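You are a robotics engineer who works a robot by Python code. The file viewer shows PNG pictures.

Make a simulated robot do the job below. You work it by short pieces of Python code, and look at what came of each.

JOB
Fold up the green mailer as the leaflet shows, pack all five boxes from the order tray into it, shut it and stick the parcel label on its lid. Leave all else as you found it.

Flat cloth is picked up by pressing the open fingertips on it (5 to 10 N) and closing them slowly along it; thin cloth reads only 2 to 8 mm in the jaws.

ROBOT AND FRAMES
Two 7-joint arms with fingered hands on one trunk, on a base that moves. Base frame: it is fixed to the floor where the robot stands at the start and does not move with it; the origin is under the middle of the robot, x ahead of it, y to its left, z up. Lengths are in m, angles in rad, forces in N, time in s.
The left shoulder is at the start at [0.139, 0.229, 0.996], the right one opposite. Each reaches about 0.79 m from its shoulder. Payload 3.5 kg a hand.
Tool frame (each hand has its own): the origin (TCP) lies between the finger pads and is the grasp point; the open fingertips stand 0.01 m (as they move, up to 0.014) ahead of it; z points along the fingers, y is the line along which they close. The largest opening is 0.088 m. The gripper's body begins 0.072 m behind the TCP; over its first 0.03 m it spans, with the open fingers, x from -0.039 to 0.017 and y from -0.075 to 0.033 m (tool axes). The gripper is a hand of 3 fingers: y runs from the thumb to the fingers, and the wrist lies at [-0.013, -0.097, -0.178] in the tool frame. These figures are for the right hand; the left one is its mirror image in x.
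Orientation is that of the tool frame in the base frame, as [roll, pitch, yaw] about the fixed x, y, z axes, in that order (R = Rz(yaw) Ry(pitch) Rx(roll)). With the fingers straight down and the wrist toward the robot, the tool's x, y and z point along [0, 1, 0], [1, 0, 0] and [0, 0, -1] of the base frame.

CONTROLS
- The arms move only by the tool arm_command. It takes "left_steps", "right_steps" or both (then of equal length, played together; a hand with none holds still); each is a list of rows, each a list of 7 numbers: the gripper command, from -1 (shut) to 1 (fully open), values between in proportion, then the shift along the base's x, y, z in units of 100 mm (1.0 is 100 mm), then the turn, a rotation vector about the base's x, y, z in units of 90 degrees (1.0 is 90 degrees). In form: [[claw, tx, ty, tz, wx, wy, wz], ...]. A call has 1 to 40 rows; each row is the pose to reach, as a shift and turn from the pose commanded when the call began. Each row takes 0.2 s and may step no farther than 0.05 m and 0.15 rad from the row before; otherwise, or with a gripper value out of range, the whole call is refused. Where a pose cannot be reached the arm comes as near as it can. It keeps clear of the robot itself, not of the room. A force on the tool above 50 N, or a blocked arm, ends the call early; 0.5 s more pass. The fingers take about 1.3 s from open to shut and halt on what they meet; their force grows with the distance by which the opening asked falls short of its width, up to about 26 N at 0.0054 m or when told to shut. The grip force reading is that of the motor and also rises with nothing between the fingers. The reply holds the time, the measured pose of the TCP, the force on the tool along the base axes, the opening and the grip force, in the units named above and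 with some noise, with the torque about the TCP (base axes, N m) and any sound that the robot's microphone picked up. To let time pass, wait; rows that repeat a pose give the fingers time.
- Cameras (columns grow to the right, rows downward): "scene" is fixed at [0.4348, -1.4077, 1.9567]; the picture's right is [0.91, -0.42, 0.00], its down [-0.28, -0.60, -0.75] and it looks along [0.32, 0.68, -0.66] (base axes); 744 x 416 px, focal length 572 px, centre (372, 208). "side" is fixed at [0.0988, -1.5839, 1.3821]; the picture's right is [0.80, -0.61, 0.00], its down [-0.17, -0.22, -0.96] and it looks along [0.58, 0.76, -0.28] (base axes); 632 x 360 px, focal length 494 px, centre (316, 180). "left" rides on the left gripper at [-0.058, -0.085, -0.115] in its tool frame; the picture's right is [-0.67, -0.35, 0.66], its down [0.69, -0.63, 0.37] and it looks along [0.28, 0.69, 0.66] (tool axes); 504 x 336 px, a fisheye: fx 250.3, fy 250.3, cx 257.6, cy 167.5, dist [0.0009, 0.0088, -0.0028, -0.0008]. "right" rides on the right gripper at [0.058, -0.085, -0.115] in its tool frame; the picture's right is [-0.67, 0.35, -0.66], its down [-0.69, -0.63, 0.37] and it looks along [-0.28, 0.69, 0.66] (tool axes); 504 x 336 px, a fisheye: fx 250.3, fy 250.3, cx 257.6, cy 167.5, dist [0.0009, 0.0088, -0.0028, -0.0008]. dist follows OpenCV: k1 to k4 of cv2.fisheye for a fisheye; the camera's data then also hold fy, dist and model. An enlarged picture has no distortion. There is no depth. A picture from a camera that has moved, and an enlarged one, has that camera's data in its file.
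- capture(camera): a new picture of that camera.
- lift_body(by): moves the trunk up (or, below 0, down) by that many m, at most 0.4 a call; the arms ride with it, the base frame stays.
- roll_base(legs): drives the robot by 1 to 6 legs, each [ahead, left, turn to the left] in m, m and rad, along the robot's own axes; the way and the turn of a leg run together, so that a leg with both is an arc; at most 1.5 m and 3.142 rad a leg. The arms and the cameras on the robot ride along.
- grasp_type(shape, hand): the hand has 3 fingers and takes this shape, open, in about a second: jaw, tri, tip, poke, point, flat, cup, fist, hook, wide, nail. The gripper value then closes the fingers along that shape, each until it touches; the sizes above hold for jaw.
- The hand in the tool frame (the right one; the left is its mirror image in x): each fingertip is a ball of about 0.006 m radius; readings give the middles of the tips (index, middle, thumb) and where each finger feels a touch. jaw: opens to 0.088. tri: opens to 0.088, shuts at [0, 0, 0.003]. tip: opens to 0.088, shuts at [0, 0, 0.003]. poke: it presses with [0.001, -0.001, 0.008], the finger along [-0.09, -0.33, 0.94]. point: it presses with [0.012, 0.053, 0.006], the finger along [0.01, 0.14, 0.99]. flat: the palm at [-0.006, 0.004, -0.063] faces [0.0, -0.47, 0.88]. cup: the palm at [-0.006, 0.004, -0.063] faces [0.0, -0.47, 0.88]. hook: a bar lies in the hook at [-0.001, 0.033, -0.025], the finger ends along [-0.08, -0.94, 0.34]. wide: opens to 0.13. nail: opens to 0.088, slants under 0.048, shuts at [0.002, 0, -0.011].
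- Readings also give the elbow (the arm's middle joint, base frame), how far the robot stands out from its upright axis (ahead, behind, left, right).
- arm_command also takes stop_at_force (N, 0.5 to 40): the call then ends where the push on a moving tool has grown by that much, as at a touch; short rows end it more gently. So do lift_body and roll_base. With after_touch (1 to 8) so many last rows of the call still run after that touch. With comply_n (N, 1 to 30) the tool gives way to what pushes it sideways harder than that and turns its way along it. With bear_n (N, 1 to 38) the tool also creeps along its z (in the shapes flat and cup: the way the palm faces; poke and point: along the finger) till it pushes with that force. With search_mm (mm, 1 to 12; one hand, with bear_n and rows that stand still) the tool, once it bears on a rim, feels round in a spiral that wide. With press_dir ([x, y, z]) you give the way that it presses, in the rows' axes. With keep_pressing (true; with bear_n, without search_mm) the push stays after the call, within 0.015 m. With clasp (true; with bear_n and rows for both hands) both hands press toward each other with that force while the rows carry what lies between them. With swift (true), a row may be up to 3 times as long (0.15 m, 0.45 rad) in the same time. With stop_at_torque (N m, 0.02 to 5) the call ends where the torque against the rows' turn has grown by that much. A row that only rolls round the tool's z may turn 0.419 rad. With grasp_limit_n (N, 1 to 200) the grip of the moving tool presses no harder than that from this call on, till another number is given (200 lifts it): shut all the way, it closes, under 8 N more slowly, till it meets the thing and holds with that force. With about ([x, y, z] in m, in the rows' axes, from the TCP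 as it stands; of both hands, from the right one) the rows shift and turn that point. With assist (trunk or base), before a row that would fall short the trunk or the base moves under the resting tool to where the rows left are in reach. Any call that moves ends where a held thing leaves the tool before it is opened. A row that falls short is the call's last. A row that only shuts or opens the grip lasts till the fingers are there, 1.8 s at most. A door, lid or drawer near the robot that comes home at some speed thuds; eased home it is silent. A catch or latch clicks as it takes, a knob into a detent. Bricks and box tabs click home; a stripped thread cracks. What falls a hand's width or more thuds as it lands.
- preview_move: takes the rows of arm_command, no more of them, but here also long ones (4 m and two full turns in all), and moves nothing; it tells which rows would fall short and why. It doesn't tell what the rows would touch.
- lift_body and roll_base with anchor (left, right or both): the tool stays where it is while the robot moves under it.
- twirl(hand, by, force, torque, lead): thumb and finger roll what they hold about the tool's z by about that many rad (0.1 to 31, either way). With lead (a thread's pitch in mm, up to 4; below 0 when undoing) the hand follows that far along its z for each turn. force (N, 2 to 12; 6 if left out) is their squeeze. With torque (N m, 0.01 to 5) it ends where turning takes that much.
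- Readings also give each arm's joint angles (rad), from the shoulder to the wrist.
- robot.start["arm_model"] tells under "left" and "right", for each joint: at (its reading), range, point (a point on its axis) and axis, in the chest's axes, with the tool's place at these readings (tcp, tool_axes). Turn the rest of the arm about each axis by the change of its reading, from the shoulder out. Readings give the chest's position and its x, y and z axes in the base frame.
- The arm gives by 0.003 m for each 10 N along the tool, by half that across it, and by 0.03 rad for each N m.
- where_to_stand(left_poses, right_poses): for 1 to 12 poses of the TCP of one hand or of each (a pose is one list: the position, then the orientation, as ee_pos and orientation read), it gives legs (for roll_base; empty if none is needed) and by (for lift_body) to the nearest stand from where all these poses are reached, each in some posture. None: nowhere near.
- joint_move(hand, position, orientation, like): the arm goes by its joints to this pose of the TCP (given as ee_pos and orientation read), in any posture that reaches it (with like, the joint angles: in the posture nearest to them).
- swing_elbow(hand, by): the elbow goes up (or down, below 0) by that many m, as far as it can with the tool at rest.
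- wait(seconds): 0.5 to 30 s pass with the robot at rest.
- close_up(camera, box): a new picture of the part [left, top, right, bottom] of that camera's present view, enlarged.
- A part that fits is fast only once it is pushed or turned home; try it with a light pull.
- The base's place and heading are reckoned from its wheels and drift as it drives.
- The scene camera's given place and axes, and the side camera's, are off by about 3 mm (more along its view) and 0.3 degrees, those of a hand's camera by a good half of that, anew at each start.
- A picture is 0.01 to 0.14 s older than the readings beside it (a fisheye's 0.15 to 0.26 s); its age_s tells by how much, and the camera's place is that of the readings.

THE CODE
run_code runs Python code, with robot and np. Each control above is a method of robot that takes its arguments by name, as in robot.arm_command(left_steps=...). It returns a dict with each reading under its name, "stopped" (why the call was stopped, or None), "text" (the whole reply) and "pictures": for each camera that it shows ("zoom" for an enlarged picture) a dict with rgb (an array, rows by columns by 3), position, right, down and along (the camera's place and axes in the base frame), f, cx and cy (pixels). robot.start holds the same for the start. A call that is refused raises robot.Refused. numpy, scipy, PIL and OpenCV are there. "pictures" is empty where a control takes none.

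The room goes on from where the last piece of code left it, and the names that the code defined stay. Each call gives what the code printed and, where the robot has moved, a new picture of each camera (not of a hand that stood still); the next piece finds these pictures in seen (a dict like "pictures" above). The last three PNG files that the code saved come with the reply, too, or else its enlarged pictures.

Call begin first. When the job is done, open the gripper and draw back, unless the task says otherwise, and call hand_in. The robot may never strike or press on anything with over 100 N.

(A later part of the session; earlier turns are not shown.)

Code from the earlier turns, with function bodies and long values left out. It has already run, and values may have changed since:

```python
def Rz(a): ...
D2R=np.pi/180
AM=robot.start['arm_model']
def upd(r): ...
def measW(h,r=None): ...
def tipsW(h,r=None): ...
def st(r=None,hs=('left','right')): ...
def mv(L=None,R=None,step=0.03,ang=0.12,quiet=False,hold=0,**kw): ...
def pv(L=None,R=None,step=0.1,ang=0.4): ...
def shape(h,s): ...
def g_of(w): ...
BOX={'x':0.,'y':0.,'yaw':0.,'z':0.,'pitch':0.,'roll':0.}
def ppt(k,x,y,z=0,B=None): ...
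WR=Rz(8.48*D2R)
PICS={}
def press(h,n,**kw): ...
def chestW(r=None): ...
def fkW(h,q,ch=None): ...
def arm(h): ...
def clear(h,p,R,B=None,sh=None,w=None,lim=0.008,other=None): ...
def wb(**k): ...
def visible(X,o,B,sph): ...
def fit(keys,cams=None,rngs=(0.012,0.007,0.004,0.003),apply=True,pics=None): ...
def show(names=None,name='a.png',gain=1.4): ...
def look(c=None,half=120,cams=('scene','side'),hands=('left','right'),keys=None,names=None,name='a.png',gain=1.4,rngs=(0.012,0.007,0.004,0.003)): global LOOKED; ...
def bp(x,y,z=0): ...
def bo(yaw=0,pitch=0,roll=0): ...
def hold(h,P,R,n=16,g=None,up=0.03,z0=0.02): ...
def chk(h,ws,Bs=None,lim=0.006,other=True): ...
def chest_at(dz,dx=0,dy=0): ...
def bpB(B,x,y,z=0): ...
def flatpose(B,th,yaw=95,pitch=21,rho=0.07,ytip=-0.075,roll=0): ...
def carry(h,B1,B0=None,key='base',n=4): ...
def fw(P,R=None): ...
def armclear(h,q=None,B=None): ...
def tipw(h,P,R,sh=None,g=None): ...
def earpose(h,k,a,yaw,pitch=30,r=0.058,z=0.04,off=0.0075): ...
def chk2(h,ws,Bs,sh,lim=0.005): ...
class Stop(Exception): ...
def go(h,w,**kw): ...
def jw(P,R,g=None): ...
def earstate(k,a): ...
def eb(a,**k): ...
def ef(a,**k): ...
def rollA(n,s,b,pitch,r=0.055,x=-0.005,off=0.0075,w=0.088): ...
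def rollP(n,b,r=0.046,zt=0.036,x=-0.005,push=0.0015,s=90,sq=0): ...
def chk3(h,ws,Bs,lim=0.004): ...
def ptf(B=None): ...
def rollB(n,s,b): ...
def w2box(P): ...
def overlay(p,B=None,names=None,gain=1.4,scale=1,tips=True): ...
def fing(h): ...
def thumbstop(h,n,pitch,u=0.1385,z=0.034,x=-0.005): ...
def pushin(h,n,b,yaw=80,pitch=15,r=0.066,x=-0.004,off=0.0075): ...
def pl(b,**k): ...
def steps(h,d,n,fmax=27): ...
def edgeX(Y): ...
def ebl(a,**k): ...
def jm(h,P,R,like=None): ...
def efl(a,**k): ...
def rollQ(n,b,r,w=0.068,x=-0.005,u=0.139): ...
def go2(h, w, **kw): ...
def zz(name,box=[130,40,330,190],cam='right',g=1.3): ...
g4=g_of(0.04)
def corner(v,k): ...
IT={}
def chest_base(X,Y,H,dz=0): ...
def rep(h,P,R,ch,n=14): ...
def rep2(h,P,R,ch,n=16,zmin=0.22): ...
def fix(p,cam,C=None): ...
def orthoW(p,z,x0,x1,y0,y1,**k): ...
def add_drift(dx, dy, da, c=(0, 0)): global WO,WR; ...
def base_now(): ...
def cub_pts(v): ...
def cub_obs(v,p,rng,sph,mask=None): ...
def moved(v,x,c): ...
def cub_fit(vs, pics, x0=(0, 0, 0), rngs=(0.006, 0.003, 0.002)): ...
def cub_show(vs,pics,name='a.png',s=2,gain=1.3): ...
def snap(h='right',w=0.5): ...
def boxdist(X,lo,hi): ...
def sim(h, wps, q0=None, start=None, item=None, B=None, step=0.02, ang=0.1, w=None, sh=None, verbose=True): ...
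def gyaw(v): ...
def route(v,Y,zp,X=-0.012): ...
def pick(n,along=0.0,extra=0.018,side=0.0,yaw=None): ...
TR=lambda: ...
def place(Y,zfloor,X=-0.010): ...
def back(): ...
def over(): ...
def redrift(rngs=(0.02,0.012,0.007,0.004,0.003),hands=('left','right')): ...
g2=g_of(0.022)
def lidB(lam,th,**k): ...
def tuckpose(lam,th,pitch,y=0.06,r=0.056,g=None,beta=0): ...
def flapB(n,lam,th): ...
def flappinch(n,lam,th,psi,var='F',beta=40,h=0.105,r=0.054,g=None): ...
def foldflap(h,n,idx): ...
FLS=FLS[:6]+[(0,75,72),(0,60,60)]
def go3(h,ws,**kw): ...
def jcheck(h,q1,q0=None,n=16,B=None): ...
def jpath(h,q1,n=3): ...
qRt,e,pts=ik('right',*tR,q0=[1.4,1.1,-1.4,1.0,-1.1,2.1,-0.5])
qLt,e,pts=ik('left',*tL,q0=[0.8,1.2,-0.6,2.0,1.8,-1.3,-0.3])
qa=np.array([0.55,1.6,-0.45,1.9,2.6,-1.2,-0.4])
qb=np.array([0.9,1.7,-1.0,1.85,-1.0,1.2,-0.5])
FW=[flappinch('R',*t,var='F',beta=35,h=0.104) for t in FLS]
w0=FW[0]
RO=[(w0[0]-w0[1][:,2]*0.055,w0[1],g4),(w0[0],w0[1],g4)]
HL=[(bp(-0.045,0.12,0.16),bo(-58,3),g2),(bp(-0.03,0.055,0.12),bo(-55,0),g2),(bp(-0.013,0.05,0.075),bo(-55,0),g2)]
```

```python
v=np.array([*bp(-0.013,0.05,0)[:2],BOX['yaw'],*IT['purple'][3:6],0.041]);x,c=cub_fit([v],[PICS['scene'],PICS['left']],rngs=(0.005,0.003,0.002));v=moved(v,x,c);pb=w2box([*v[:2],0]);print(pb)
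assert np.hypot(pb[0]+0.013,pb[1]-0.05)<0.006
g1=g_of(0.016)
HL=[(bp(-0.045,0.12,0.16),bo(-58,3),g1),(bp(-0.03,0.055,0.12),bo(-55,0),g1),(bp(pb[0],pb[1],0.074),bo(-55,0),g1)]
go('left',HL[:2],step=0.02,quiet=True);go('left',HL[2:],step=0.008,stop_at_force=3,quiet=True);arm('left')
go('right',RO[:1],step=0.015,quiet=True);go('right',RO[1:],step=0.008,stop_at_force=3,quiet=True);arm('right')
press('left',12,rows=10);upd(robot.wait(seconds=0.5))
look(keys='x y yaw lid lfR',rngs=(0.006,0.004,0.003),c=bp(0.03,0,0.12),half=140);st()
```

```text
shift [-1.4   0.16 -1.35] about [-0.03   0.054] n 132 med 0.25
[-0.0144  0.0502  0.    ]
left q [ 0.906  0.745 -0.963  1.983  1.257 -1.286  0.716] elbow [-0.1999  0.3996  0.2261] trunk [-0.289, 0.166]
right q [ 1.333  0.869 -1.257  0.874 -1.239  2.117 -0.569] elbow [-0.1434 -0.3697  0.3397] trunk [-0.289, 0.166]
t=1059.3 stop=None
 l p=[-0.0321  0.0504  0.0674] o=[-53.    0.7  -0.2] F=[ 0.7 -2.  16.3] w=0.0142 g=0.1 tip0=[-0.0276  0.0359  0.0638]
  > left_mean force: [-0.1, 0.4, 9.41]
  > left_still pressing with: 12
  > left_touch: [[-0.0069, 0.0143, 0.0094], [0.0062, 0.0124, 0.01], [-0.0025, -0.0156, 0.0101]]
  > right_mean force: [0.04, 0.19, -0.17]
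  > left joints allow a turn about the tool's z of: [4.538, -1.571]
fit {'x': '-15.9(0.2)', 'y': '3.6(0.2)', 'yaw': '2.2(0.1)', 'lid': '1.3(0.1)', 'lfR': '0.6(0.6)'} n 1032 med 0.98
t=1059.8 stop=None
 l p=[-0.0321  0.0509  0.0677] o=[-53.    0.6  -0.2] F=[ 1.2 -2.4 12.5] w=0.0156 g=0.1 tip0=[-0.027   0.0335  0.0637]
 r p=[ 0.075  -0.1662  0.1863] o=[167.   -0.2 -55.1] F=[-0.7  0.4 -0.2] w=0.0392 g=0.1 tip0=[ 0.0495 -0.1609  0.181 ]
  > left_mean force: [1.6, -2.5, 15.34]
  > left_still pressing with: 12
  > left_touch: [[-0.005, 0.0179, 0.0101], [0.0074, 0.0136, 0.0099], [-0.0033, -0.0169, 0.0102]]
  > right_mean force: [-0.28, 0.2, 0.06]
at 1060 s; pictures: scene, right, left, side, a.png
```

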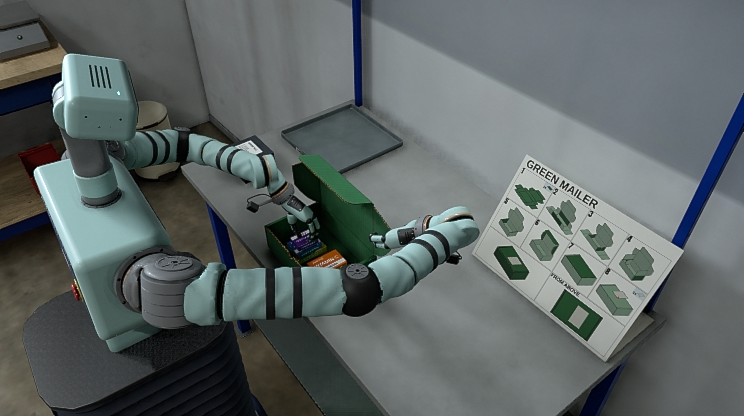

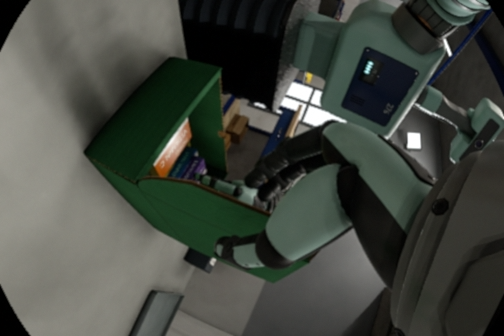

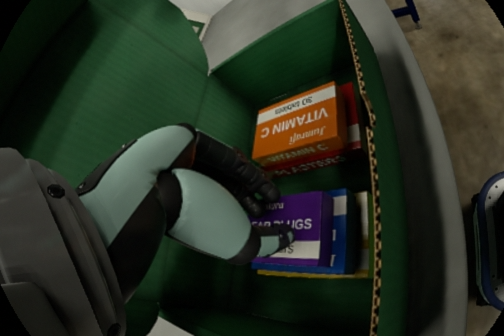

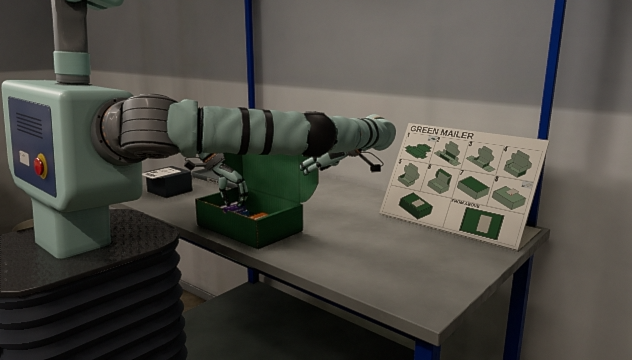

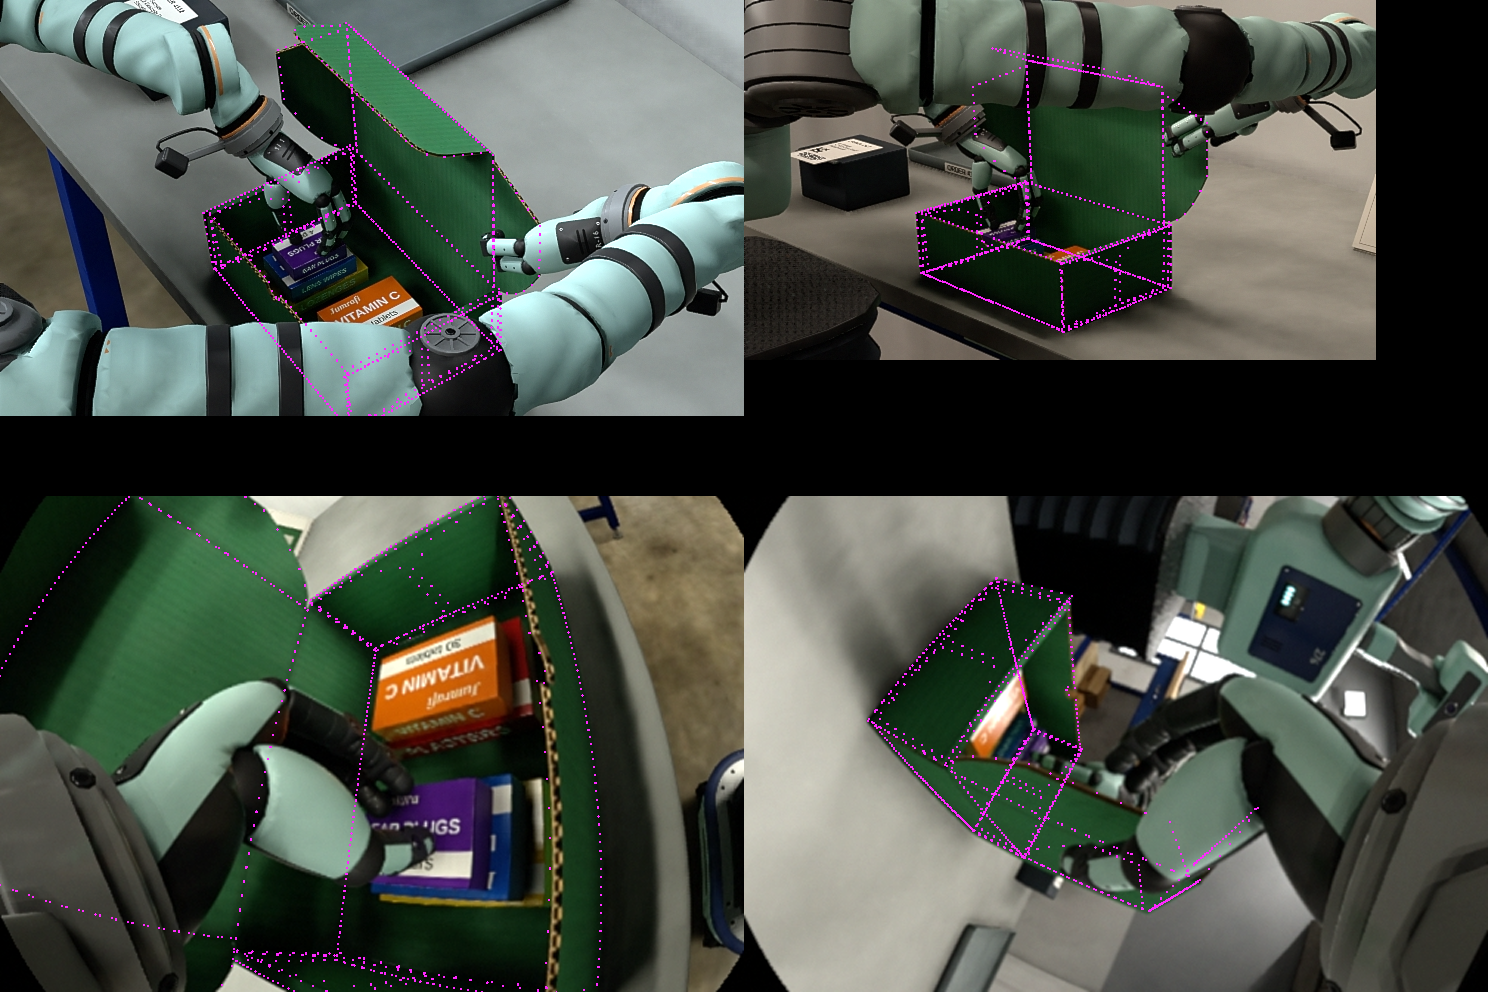

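```python
FW=[flappinch('R',*t,var='F',beta=35,h=0.104) for t in FLS]
go('right',[FW[0]],step=0.004,quiet=True)
go('right',[(None,None,-1)],hold=2,grasp_limit_n=18)
hh=w2box(measW('right')[0])[2]-w2box(FW[0][0])[2];print('dh',hh)
FW=[flappinch('R',*t,var='F',beta=35,h=0.1035+hh) for t in FLS]
foldflap('right','R',[1,2,3,4,5])
BOX.update(flapB('R',0,92));upd(robot.wait(seconds=0.5))
look(c=bp(0.03,0.0,0.16),half=130,keys='x y yaw lid lfR',rngs=(0.008,0.004,0.003),name='b.png')
foldflap('right','R',[6,7])
go('right',[(None,None,g4)],hold=3,quiet=True)
p,R=measW('right');go2('right',[(p-R[:,2]*0.06,R,None)],step=0.008,quiet=True)
BOX.update(flapB('R',0,57));upd(robot.wait(seconds=0.5))
look(c=bp(0.03,0.0,0.16),half=130,keys='x y yaw lid lfR lfL tuck',rngs=(0.008,0.004,0.003));st()
```

```text
t=1064.3 stop=None
 r p=[ 0.0762 -0.1665  0.1824] o=[167.5  -0.1 -55.1] F=[-0.   2.3 -0.2] w=0.0000 g=18.3 tip0=[ 0.0741 -0.1666  0.1758]
  > left_mean force: [-2.05, 1.59, 11.71]
  > left_still pressing with: 12
  > left_touch: [[-0.0085, 0.0141, 0.0104], [0.0065, 0.0124, 0.0102], [-0.0028, -0.0152, 0.0099]]
  > right_mean force: [-0.12, 0.48, 0.06]
  > right_touch: [[0.0049, -0.0002, 0.0027], [-0.0086, -0.0002, 0.0042], [0.0005, -0.0035, 0.0019]]
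  > right joints allow a turn about the tool's z of: [5.236, -6.283]
dh -0.002603726310777127
(3, 15, 35) [0.  3.6 0. ] [-0.03  0.03  0.19] 0.0 [[0.0042, -0.0023, 0.0029], [-0.0158, 0.002, 0.0085], [0.0003, -0.0048, 0.0014]] [ 0.066  -0.1731  0.1826]
(3, 30, 48) [0.2 2.8 0.7] [0.06 0.   0.19] 0.0 [[0.0045, -0.0028, 0.0035], [-0.0099, 0.0023, 0.0069], [-0.0011, -0.0057, 0.0006]] [ 0.0515 -0.1697  0.1819]
(0, 50, 62) [-1.4 -3.6  4.4] [-0.04 -0.01  0.04] 0.0 [[0.0043, -0.0031, 0.0018], [-0.0073, -0.0016, 0.0042], [0.0004, -0.0059, 0.0023]] [ 0.0412 -0.1561  0.1811]
(0, 72, 74) [-1.  -2.7  2.5] [-0.07 -0.04  0.02] 0.0 [[0.0024, -0.0026, 0.0021], [-0.008, -0.0022, 0.0024], [0.0014, -0.0062, 0.0013]] [ 0.0312 -0.1352  0.1828]
(0, 92, 86) [-2.7 -2.   6.3] [-0.05  0.03 -0.01] 0.0 [[0.0037, -0.0021, 0.0014], [-0.0079, -0.0002, 0.0034], [0.0006, -0.0048, 0.0014]] [ 0.0285 -0.118   0.1824]
fit {'x': '-20.2(0.2)', 'y': '11.7(0.2)', 'yaw': '1.1(0.1)', 'lid': '0.7(0.1)', 'lfR': '77.9(0.7)'} n 943 med 0.81
(0, 75, 72) [-1.  -0.8  4.2] [0.03 0.02 0.05] 0.0 [[0.0038, -0.0017, 0.0017], [-0.0077, -0.0007, 0.0019], [0.0012, -0.0052, 0.0022]] [ 0.037  -0.1376  0.1782]
(0, 60, 60) [1.1 2.4 0.1] [ 0.01 -0.01  0.08] 0.0 [[0.0037, -0.0015, 0.0016], [-0.0081, -0.0008, 0.0041], [0.001, -0.005, 0.0027]] [ 0.0447 -0.155   0.1835]
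fit {'x': '-21.3(0.2)', 'y': '12.2(0.2)', 'yaw': '0.4(0.1)', 'lid': '-0.7(0.1)', 'lfR': '54.7(1.2)', 'lfL': '55.6(3.2)', 'tuck': '69.3(0.6)'} n 1076 med 0.59
t=1083.9 stop=None
 l p=[-0.0307  0.0521  0.0666] o=[-52.9   0.   -0.2] F=[-0.7 -0.3 12.1] w=0.0169 g=0.0 tip0=[-0.0263  0.0381  0.0637]
 r p=[-0.0128 -0.1686  0.2169] o=[121.9   0.3 -54.9] F=[-0.3 -0.3 -0.3] w=0.0388 g=0.0 tip0=[-0.0271 -0.147   0.212 ]
  > left_mean force: [-1.64, -0.48, 12.13]
  > left_still pressing with: 12
  > left_touch: [-, [0.0073, 0.012, 0.0098], [-0.0029, -0.0168, 0.0098]]
  > right_mean force: [0.67, 0.0, 0.65]
at 1084 s; pictures: scene, right, side, b.png, a.png
```

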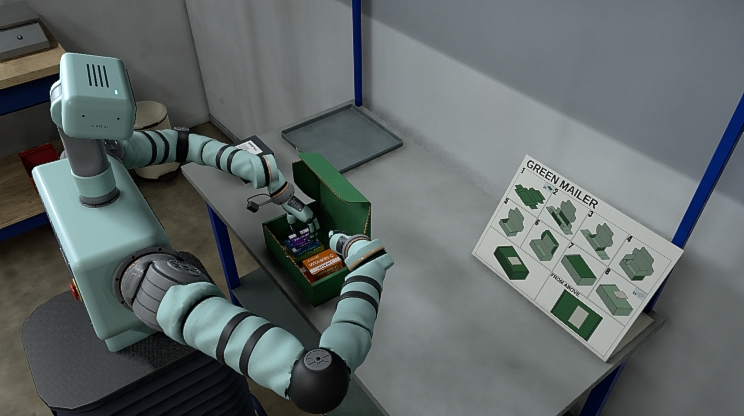

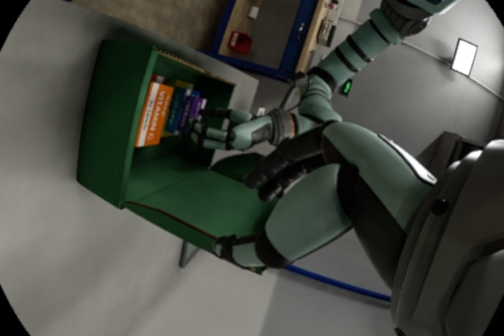

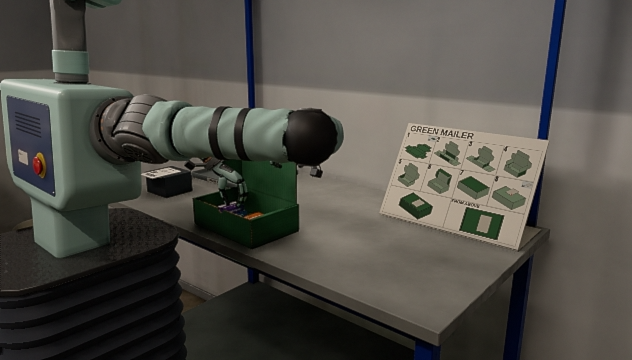

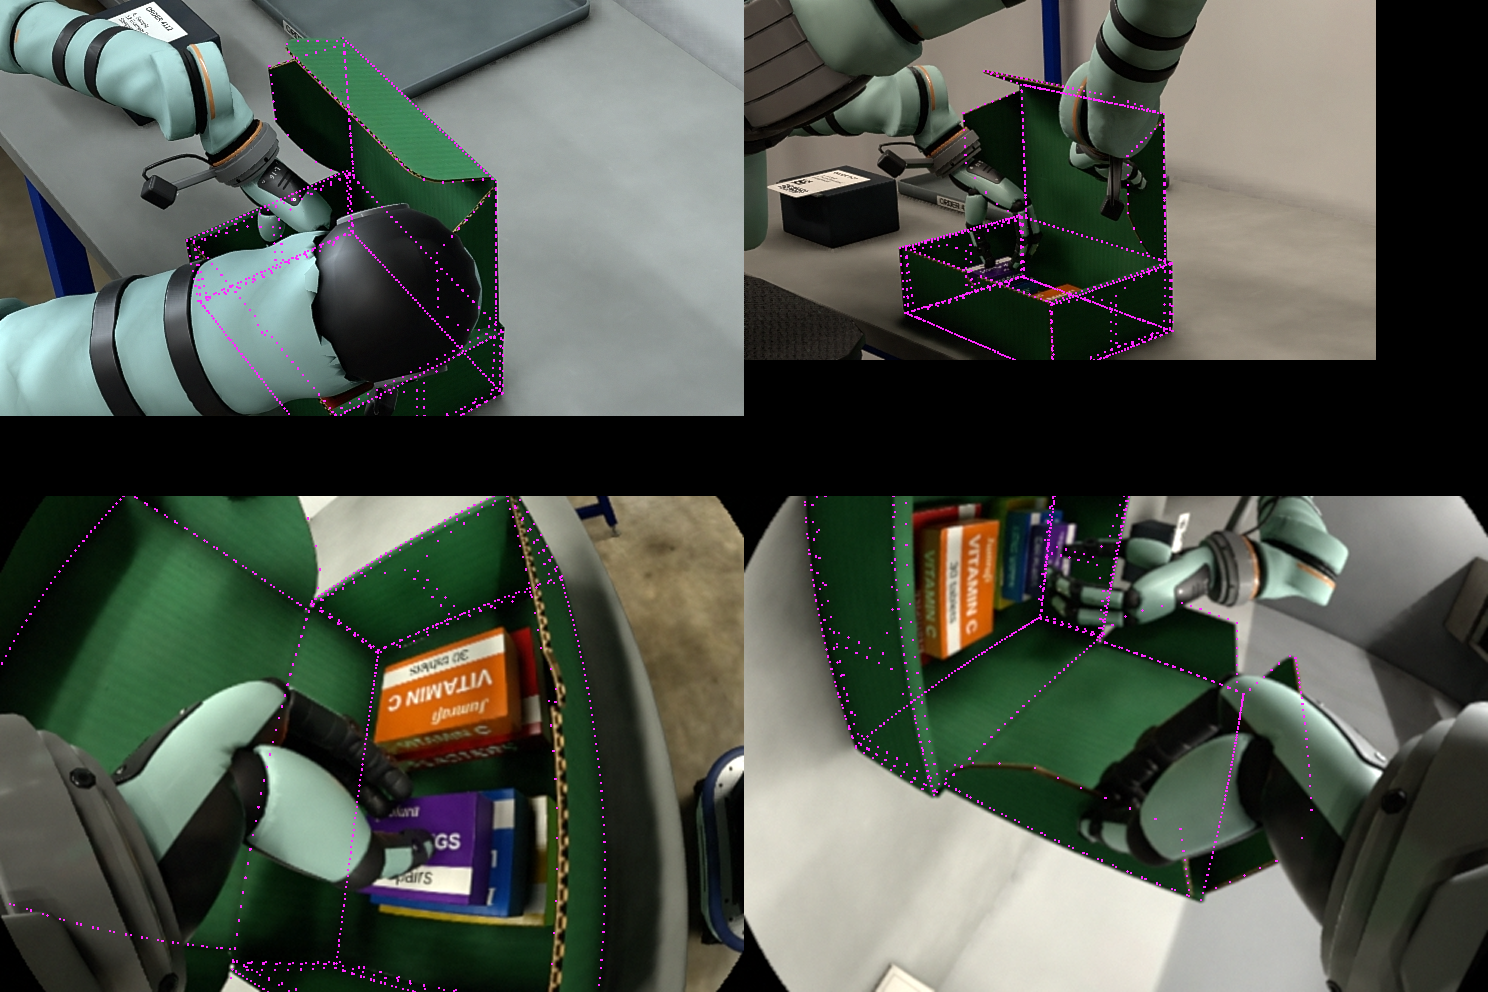

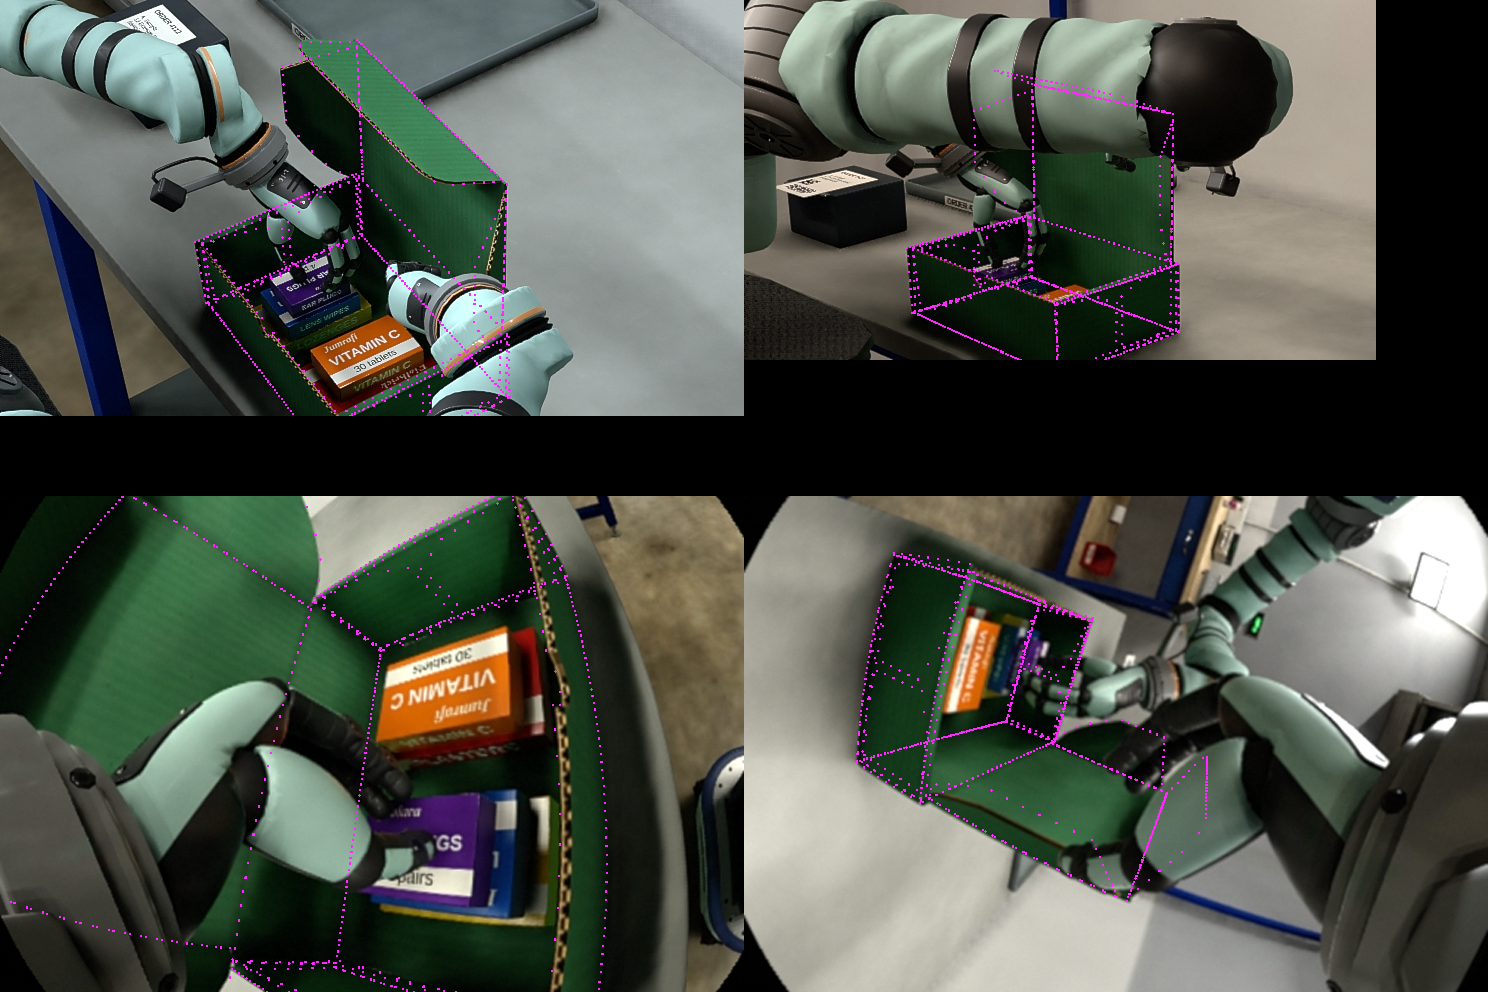

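```python
p,R=measW('left')
go3('left',[(p+[0,0,0.012],R,None)],step=0.004,quiet=True)
go('left',[(bp(-0.035,0.055,0.125),R,None),(bp(-0.06,0.14,0.17),bo(-60,5),None),(bp(-0.03,0.27,0.2),bo(-80,20),None)],step=0.02,quiet=True);arm('left')
ws=[(bp(-0.02,-0.23,0.22),bo(105,10,-25),None),(bp(-0.03,-0.27,0.2),bo(80,20),None)]
sim('right',ws);r=pv(R=ws,step=0.05,ang=0.2)
if 'every row' in r['text']: go('right',ws,step=0.02,quiet=True);arm('right')
shape('left','point');shape('right','point');upd(robot.wait(seconds=0.5))
look(c=bp(0.03,0.0,0.13),half=130,keys='x y yaw lid lfR lfL tuck',rngs=(0.008,0.004,0.003))
r=upd(robot.roll_base(legs=[[-0.05,0,0]]));print(base_now())
redrift(rngs=(0.006,0.004,0.003))
```

```text
left q [ 0.456  1.337 -0.281  1.84   2.621 -1.335 -0.705] elbow [-0.3399  0.5318  0.302 ] trunk [-0.289, 0.166]
0 mg 0.44 err 0.0000 e [-0.31 -0.51  0.41] [ 1.1  1.6 -1.1  2.  -0.9  1.   1.2] {}
1 mg 0.54 err 0.0000 e [-0.32 -0.51  0.41] [ 1.   1.6 -1.1  1.9 -0.7  1.   1.4] {}
6 rows: every row is in reach
right fingertips at the last pose, as now bent (base frame): [[0.72, -0.702, 1.058], [0.734, -0.703, 1.058], [0.723, -0.752, 1.04]]
right q [ 0.983  1.658 -1.087  1.88  -0.717  1.037  1.419] elbow [-0.3226 -0.5138  0.4092] trunk [-0.289, 0.166]
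fit {'x': '-20.9(0.2)', 'y': '12.0(0.2)', 'yaw': '0.3(0.1)', 'lid': '-0.5(0.1)', 'lfR': '44.9(0.6)', 'lfL': '56.4(1.1)', 'tuck': '68.8(0.3)'} n 1619 med 0.98
[-0.515   0.0047  0.8669]
fit {'x': '-23.3(0.3)', 'y': '13.5(0.4)', 'yaw': '0.2(0.1)'} n 365 med 0.51
fit {'x': '-23.1(0.3)', 'y': '10.1(0.4)', 'yaw': '-0.2(0.1)'} n 385 med 0.52
fit {'x': '-22.7(0.2)', 'y': '11.6(0.3)', 'yaw': '0.0(0.1)'} n 738 med 0.92
base [-0.5127  0.0023  1.1945]
at 1097 s; pictures: scene, right, left, side, a.png
```

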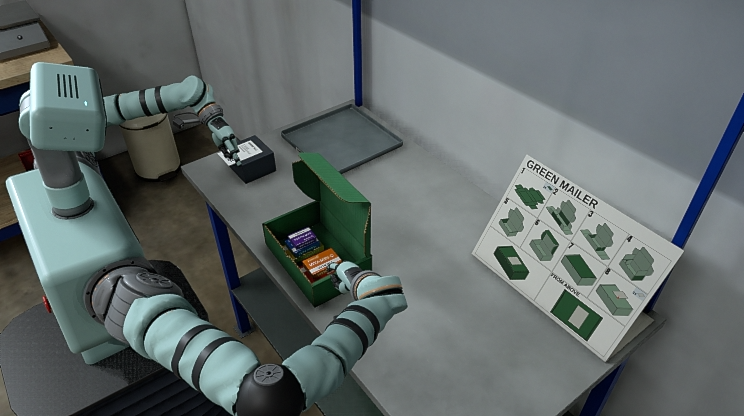

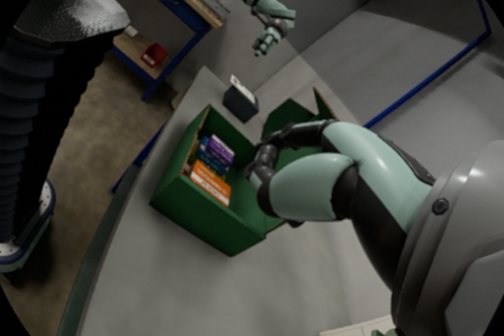

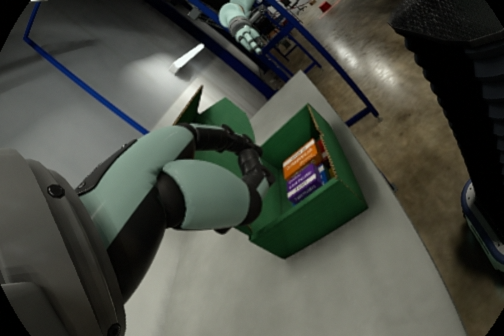

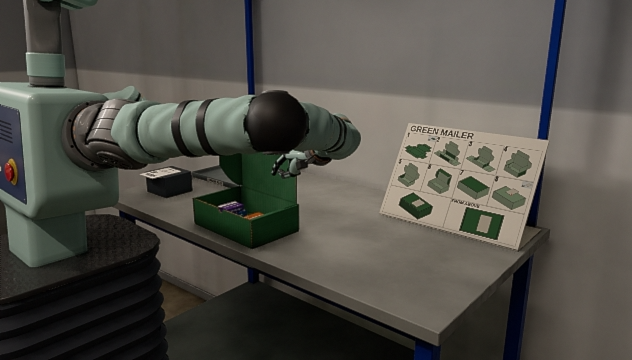

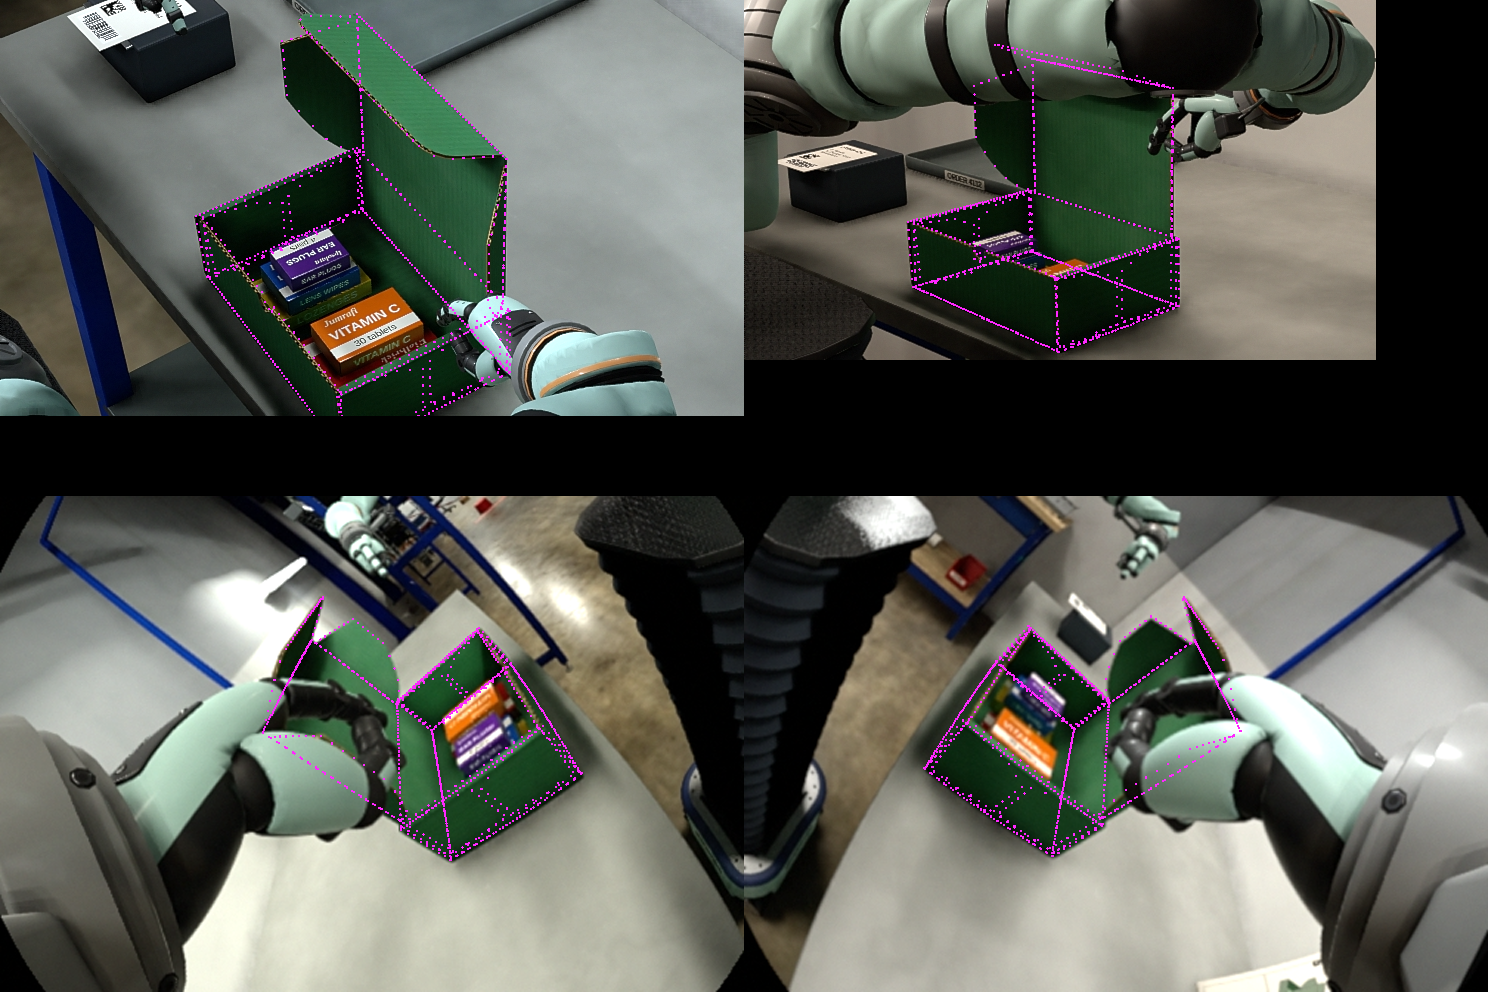

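```python
def LB(eps,tl=None,tr=None,tk=None,**k):
    B=wb(lid=180-eps-BOX['back'],**k)
    if tl is not None: B['lfL']=tl
    if tr is not None: B['lfR']=tr
    if tk is not None: B['tuck']=tk
    return B
def fp(n,B,r=0.05,h=0.122,off=0.0075,yaw=85,pitch=22):
    sg=1 if n=='L' else -1;hd='left' if n=='L' else 'right'
    return tipw(hd,ppt('lf'+n,0.1615+h,sg*(0.1187+r),-off,B),bo(-sg*yaw,pitch),'point')
e0=180-BOX['lid']-BOX['back'];l0,r0=BOX['lfL'],BOX['lfR'];print(e0,l0,r0)
SQ=[(LB(e0,l0,r0),0.055,0.03),(LB(e0,l0,r0),0.055,0.0075)]+[(LB(e0,l0+d,r0+d),0.055-d*0.0001,0.0075) for d in (11,22,33)]+[(LB(e0,93,87),0.051,0.0075),(LB(e0,96,96),0.0505,0.0075)]
DN=[(LB(e,96,96),0.0505,0.0075) for e in (82,74,66,58,50,42,36,30)]
for n,h in(('L','left'),('R','right')):
    q=None;prev=None
    for B,r_,off in SQ+DN:
        w=fp(n,B,r=r_,off=off);q=sim(h,[w],q0=q,start=prev,B=B,verbose=False);prev=w[:2]
        pts=fkW(h,q,chestW())[2];lim=np.array(AM[h]['range'])
        print(n,round(180-B['lid']-B['back']),np.round(w2box(w[0]),3),'mg %.2f'%np.minimum(q-lim[:,0],lim[:,1]-q).min(),'wr',np.round(pts[5],2),clear(h,w[0],w[1],B,sh='point',lim=0.006))
```

```text
91.74051326004445 56.39626506922804 44.88861104898453
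L 92 [0.068 0.224 0.182] mg 0.26 wr [0.04 0.39 0.31] {}
L 92 [0.055 0.205 0.183] mg 0.30 wr [0.03 0.37 0.31] {'index:lfL': 0.0}
L 92 [0.05  0.196 0.183] mg 0.32 wr [0.03 0.37 0.31] {'index:lfL': 0.0}
L 92 [0.047 0.187 0.183] mg 0.34 wr [0.02 0.36 0.31] {'index:lfL': -0.0}
L 92 [0.045 0.177 0.183] mg 0.37 wr [0.02 0.35 0.31] {'index:lfL': -0.0}
L 92 [0.045 0.174 0.183] mg 0.37 wr [0.02 0.34 0.31] {'index:lfL': -0.0}
L 92 [0.046 0.171 0.183] mg 0.38 wr [0.02 0.34 0.31] {'index:lfL': -0.0}
L 82 [0.026 0.171 0.173] mg 0.40 wr [0.   0.34 0.3 ] {'index:lfL': 0.0}
L 74 [0.01  0.171 0.163] mg 0.43 wr [-0.01  0.34  0.29] {'index:lfL': -0.0}
L 66 [-0.003  0.171  0.15 ] mg 0.45 wr [-0.03  0.34  0.28] {'index:lfL': -0.0}
L 58 [-0.015  0.171  0.136] mg 0.47 wr [-0.04  0.34  0.26] {'index:lfL': 0.0}
L 50 [-0.024  0.171  0.12 ] mg 0.50 wr [-0.05  0.34  0.25] {'index:lfL': -0.0}
L 42 [-0.032  0.171  0.103] mg 0.52 wr [-0.06  0.34  0.23] {'index:lfL': -0.0}
L 36 [-0.036  0.171  0.09 ] mg 0.53 wr [-0.06  0.34  0.22] {'index:lfL': -0.0}
L 30 [-0.038  0.171  0.076] mg 0.55 wr [-0.06  0.34  0.2 ] {'index:lfL': -0.0}
R 92 [ 0.079 -0.229  0.182] mg 0.99 wr [ 0.06 -0.37  0.31] {}
R 92 [ 0.063 -0.213  0.182] mg 1.14 wr [ 0.04 -0.36  0.31] {'index:lfR': -0.0}
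R 92 [ 0.056 -0.205  0.183] mg 1.20 wr [ 0.04 -0.35  0.31] {'index:lfR': -0.0}
R 92 [ 0.051 -0.196  0.183] mg 1.23 wr [ 0.03 -0.34  0.31] {'index:lfR': 0.0}
R 92 [ 0.048 -0.187  0.183] mg 1.20 wr [ 0.03 -0.33  0.31] {'index:lfR': -0.0}
R 92 [ 0.046 -0.179  0.183] mg 1.18 wr [ 0.03 -0.32  0.31] {'index:lfR': -0.0}
R 92 [ 0.046 -0.171  0.183] mg 1.16 wr [ 0.03 -0.32  0.31] {'index:lfR': 0.0}
R 82 [ 0.026 -0.171  0.173] mg 1.05 wr [ 0.01 -0.32  0.3 ] {'index:lfR': 0.0}
R 74 [ 0.01  -0.171  0.163] mg 0.98 wr [-0.01 -0.32  0.29] {'index:lfR': 0.0}
R 66 [-0.003 -0.171  0.15 ] mg 0.93 wr [-0.02 -0.32  0.28] {'index:lfR': -0.0}
R 58 [-0.015 -0.171  0.136] mg 0.88 wr [-0.03 -0.32  0.26] {'index:lfR': 0.0}
R 50 [-0.024 -0.171  0.12 ] mg 0.86 wr [-0.04 -0.32  0.25] {'index:lfR': -0.0}
R 42 [-0.032 -0.171  0.103] mg 0.85 wr [-0.05 -0.32  0.23] {'index:lfR': 0.0}
R 36 [-0.036 -0.171  0.09 ] mg 0.85 wr [-0.06 -0.32  0.22] {'index:lfR': 0.0}
R 30 [-0.038 -0.171  0.076] mg 0.87 wr [-0.06 -0.32  0.2 ] {'index:lfR': -0.0}
at 1097 s; pictures: none, as the robot has not moved
```

```python
def both(items,step=0.005,**kw):
    L=[fp('L',B,r=r_,off=off) for B,r_,off in items];R=[fp('R',B,r=r_,off=off) for B,r_,off in items]
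    r=mv(L=L,R=R,step=step,quiet=True,**kw)
    if r['stopped'] or 'out of reach' in r['text']: st(r);raise Stop(r['stopped'] or 'reach')
    return r
def rep2h(r):
    Rb=Rz(BOX['yaw']*D2R)
    print(*[(h[0],np.round(np.array(r.get(h+'_mean force',r[h+'_wrist_force']))@WR@Rb,1),w2box(tipsW(h)[0]),'T' if not str(r.get(h+'_touch','[-')).startswith('[-') else '-') for h in('left','right')])
r=pv(L=[fp('L',B,r=r_,off=off) for B,r_,off in SQ+DN],R=[fp('R',B,r=r_,off=off) for B,r_,off in SQ+DN],step=0.05)
if 'every row' in r['text']:
    both(SQ[:1],step=0.015)
    for it in SQ[1:]:
        r=both([it],step=0.004,hold=2,stop_at_force=7);rep2h(r)
    BOX.update(SQ[-1][0]);upd(robot.wait(seconds=0.5))
    look(c=bp(0.03,0.0,0.13),half=130,keys='x y yaw lid lfR lfL',rngs=(0.008,0.004,0.003));st()
```

```text
18 rows: every row is in reach
left fingertips at the last pose, as now bent (base frame): [[0.658, -0.341, 0.946], [0.663, -0.266, 0.968], [0.648, -0.309, 0.957]]
right fingertips at the last pose, as now bent (base frame): [[0.688, -0.582, 0.947], [0.71, -0.654, 0.97], [0.686, -0.616, 0.958]]
('l', array([-0.2,  0.2,  0. ]), array([0.0482, 0.1565, 0.2018]), '-') ('r', array([ 0.2, -0.4,  0. ]), array([ 0.056 , -0.1625,  0.2012]), '-')
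('l', array([-0. ,  0.4,  0.3]), array([0.0416, 0.1473, 0.2012]), 'T') ('r', array([ 0.4, -0.3, -0.1]), array([ 0.0495, -0.1559,  0.203 ]), 'T')
('l', array([-0.2,  1. , -0.2]), array([0.0414, 0.1401, 0.202 ]), 'T') ('r', array([ 0. , -1. , -0.1]), array([ 0.0429, -0.147 ,  0.202 ]), 'T')
('l', array([0.6, 1.9, 0. ]), array([0.0403, 0.1294, 0.2027]), 'T') ('r', array([ 0.1, -1.2, -0.4]), array([ 0.0405, -0.14  ,  0.2022]), 'T')
('l', array([-0.1,  1.8, -0.4]), array([0.0374, 0.1201, 0.205 ]), 'T') ('r', array([ 0.6, -1.6,  0.1]), array([ 0.0376, -0.1297,  0.203 ]), 'T')
('l', array([-0.1,  1.1,  0.5]), array([0.0384, 0.1234, 0.2006]), 'T') ('r', array([-0.2, -1.6,  0.8]), array([ 0.0387, -0.1216,  0.2034]), 'T')
fit {'x': '-20.8(0.2)', 'y': '12.3(0.2)', 'yaw': '0.1(0.1)', 'lid': '0.3(0.1)', 'lfR': '98.0(0.9)', 'lfL': '95.1(1.1)'} n 1466 med 0.95
t=1111.0 stop=None
 l p=[0.0234 0.1846 0.1825] o=[-84.7  21.8   0.3] F=[0.5 2.4 0.2] w=0.0000 g=0.0 tip0=[0.0161 0.1334 0.2026]
 r p=[ 0.0273 -0.1581  0.1836] o=[85.5 22.1 -0.2] F=[-0.6 -1.9  0.6] w=0.0805 g=0.0 tip0=[ 0.0182 -0.1086  0.2032]
  > left_mean force: [0.0, 1.3, -0.04]
  > left_touch: [[-0.0094, 0.0577, 0.0037], -, -]
  > right_mean force: [0.04, -1.47, 0.88]
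  > right_touch: [[0.0081, 0.0576, 0.0037], -, -]
at 1111 s; pictures: scene, right, left, side, a.png
```

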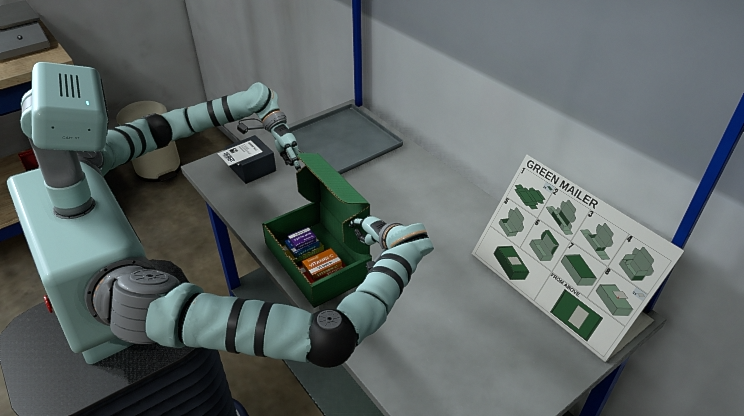

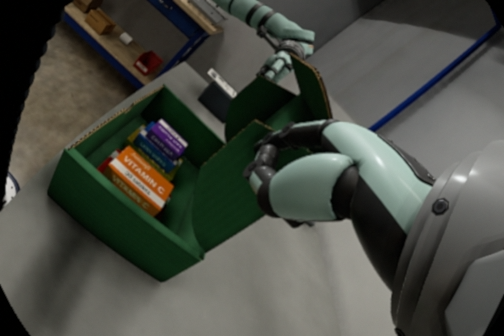

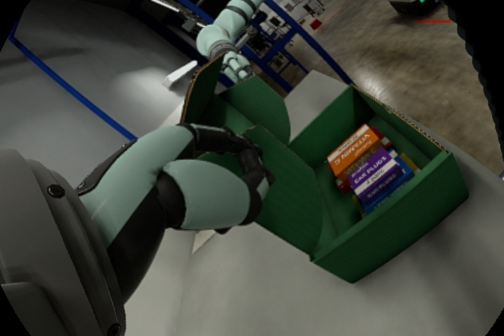

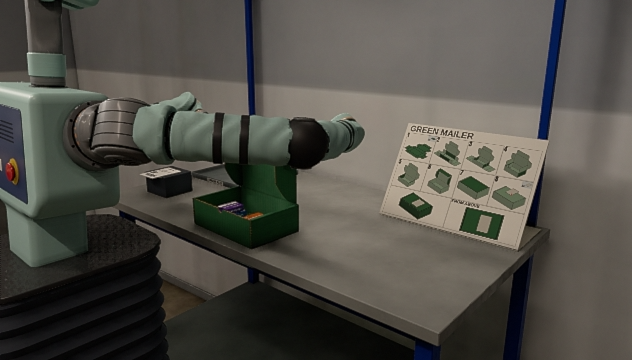

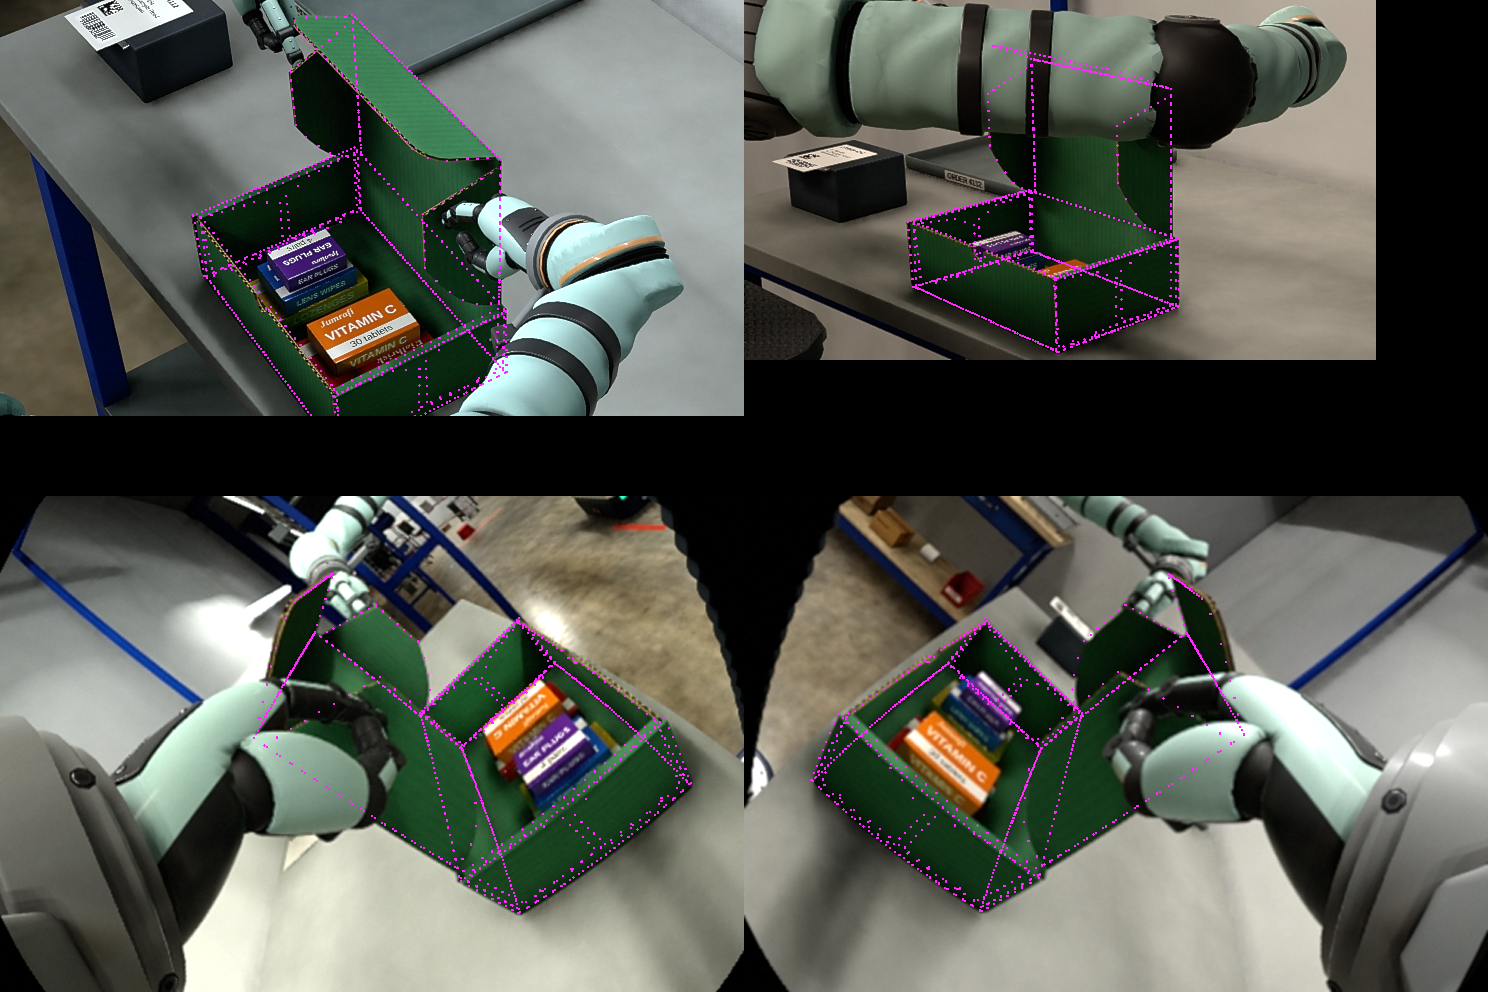

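```python
DN=[(LB(e,96,96),0.0505,0.0075) for e in (86,80,73,66,59,52,46,40,35,30)]
for it in DN[:4]:
    r=both([it],step=0.004,hold=2,stop_at_force=6);rep2h(r)
BOX.update(DN[3][0]);upd(robot.wait(seconds=0.5))
look(c=bp(0.0,0.0,0.12),half=120,keys='x y yaw lid lfR lfL back',rngs=(0.015,0.008,0.004,0.003));print(180-BOX['lid']-BOX['back'])
```

```text
('l', array([-0.1,  0.8,  0.3]), array([0.0267, 0.1214, 0.1975]), 'T') ('r', array([ 0.3, -1.4,  0. ]), array([ 0.0271, -0.1213,  0.1967]), 'T')
('l', array([0.3, 1. , 0. ]), array([0.012 , 0.1217, 0.1902]), 'T') ('r', array([ 0.3, -0.6,  0.4]), array([ 0.013 , -0.1206,  0.1915]), 'T')
('l', array([ 0.3, -0.2, -0.6]), array([0.0026, 0.1183, 0.1811]), '-') ('r', array([ 0.2,  0.3, -0.2]), array([ 0.0016, -0.121 ,  0.1816]), '-')
('l', array([-0.3,  0.1,  0.3]), array([-0.0093,  0.1226,  0.1697]), '-') ('r', array([-0.1,  0.2,  0.5]), array([-0.0112, -0.1208,  0.1696]), '-')
fit {'x': '-20.6(0.2)', 'y': '12.0(0.3)', 'yaw': '0.0(0.1)', 'lid': '28.9(0.6)', 'lfR': '83.9(1.4)', 'lfL': '65.2(1.4)', 'back': '85.3(0.4)'} n 1281 med 1.0
65.71179988266843
at 1118 s; pictures: scene, right, left, side, a.png
```

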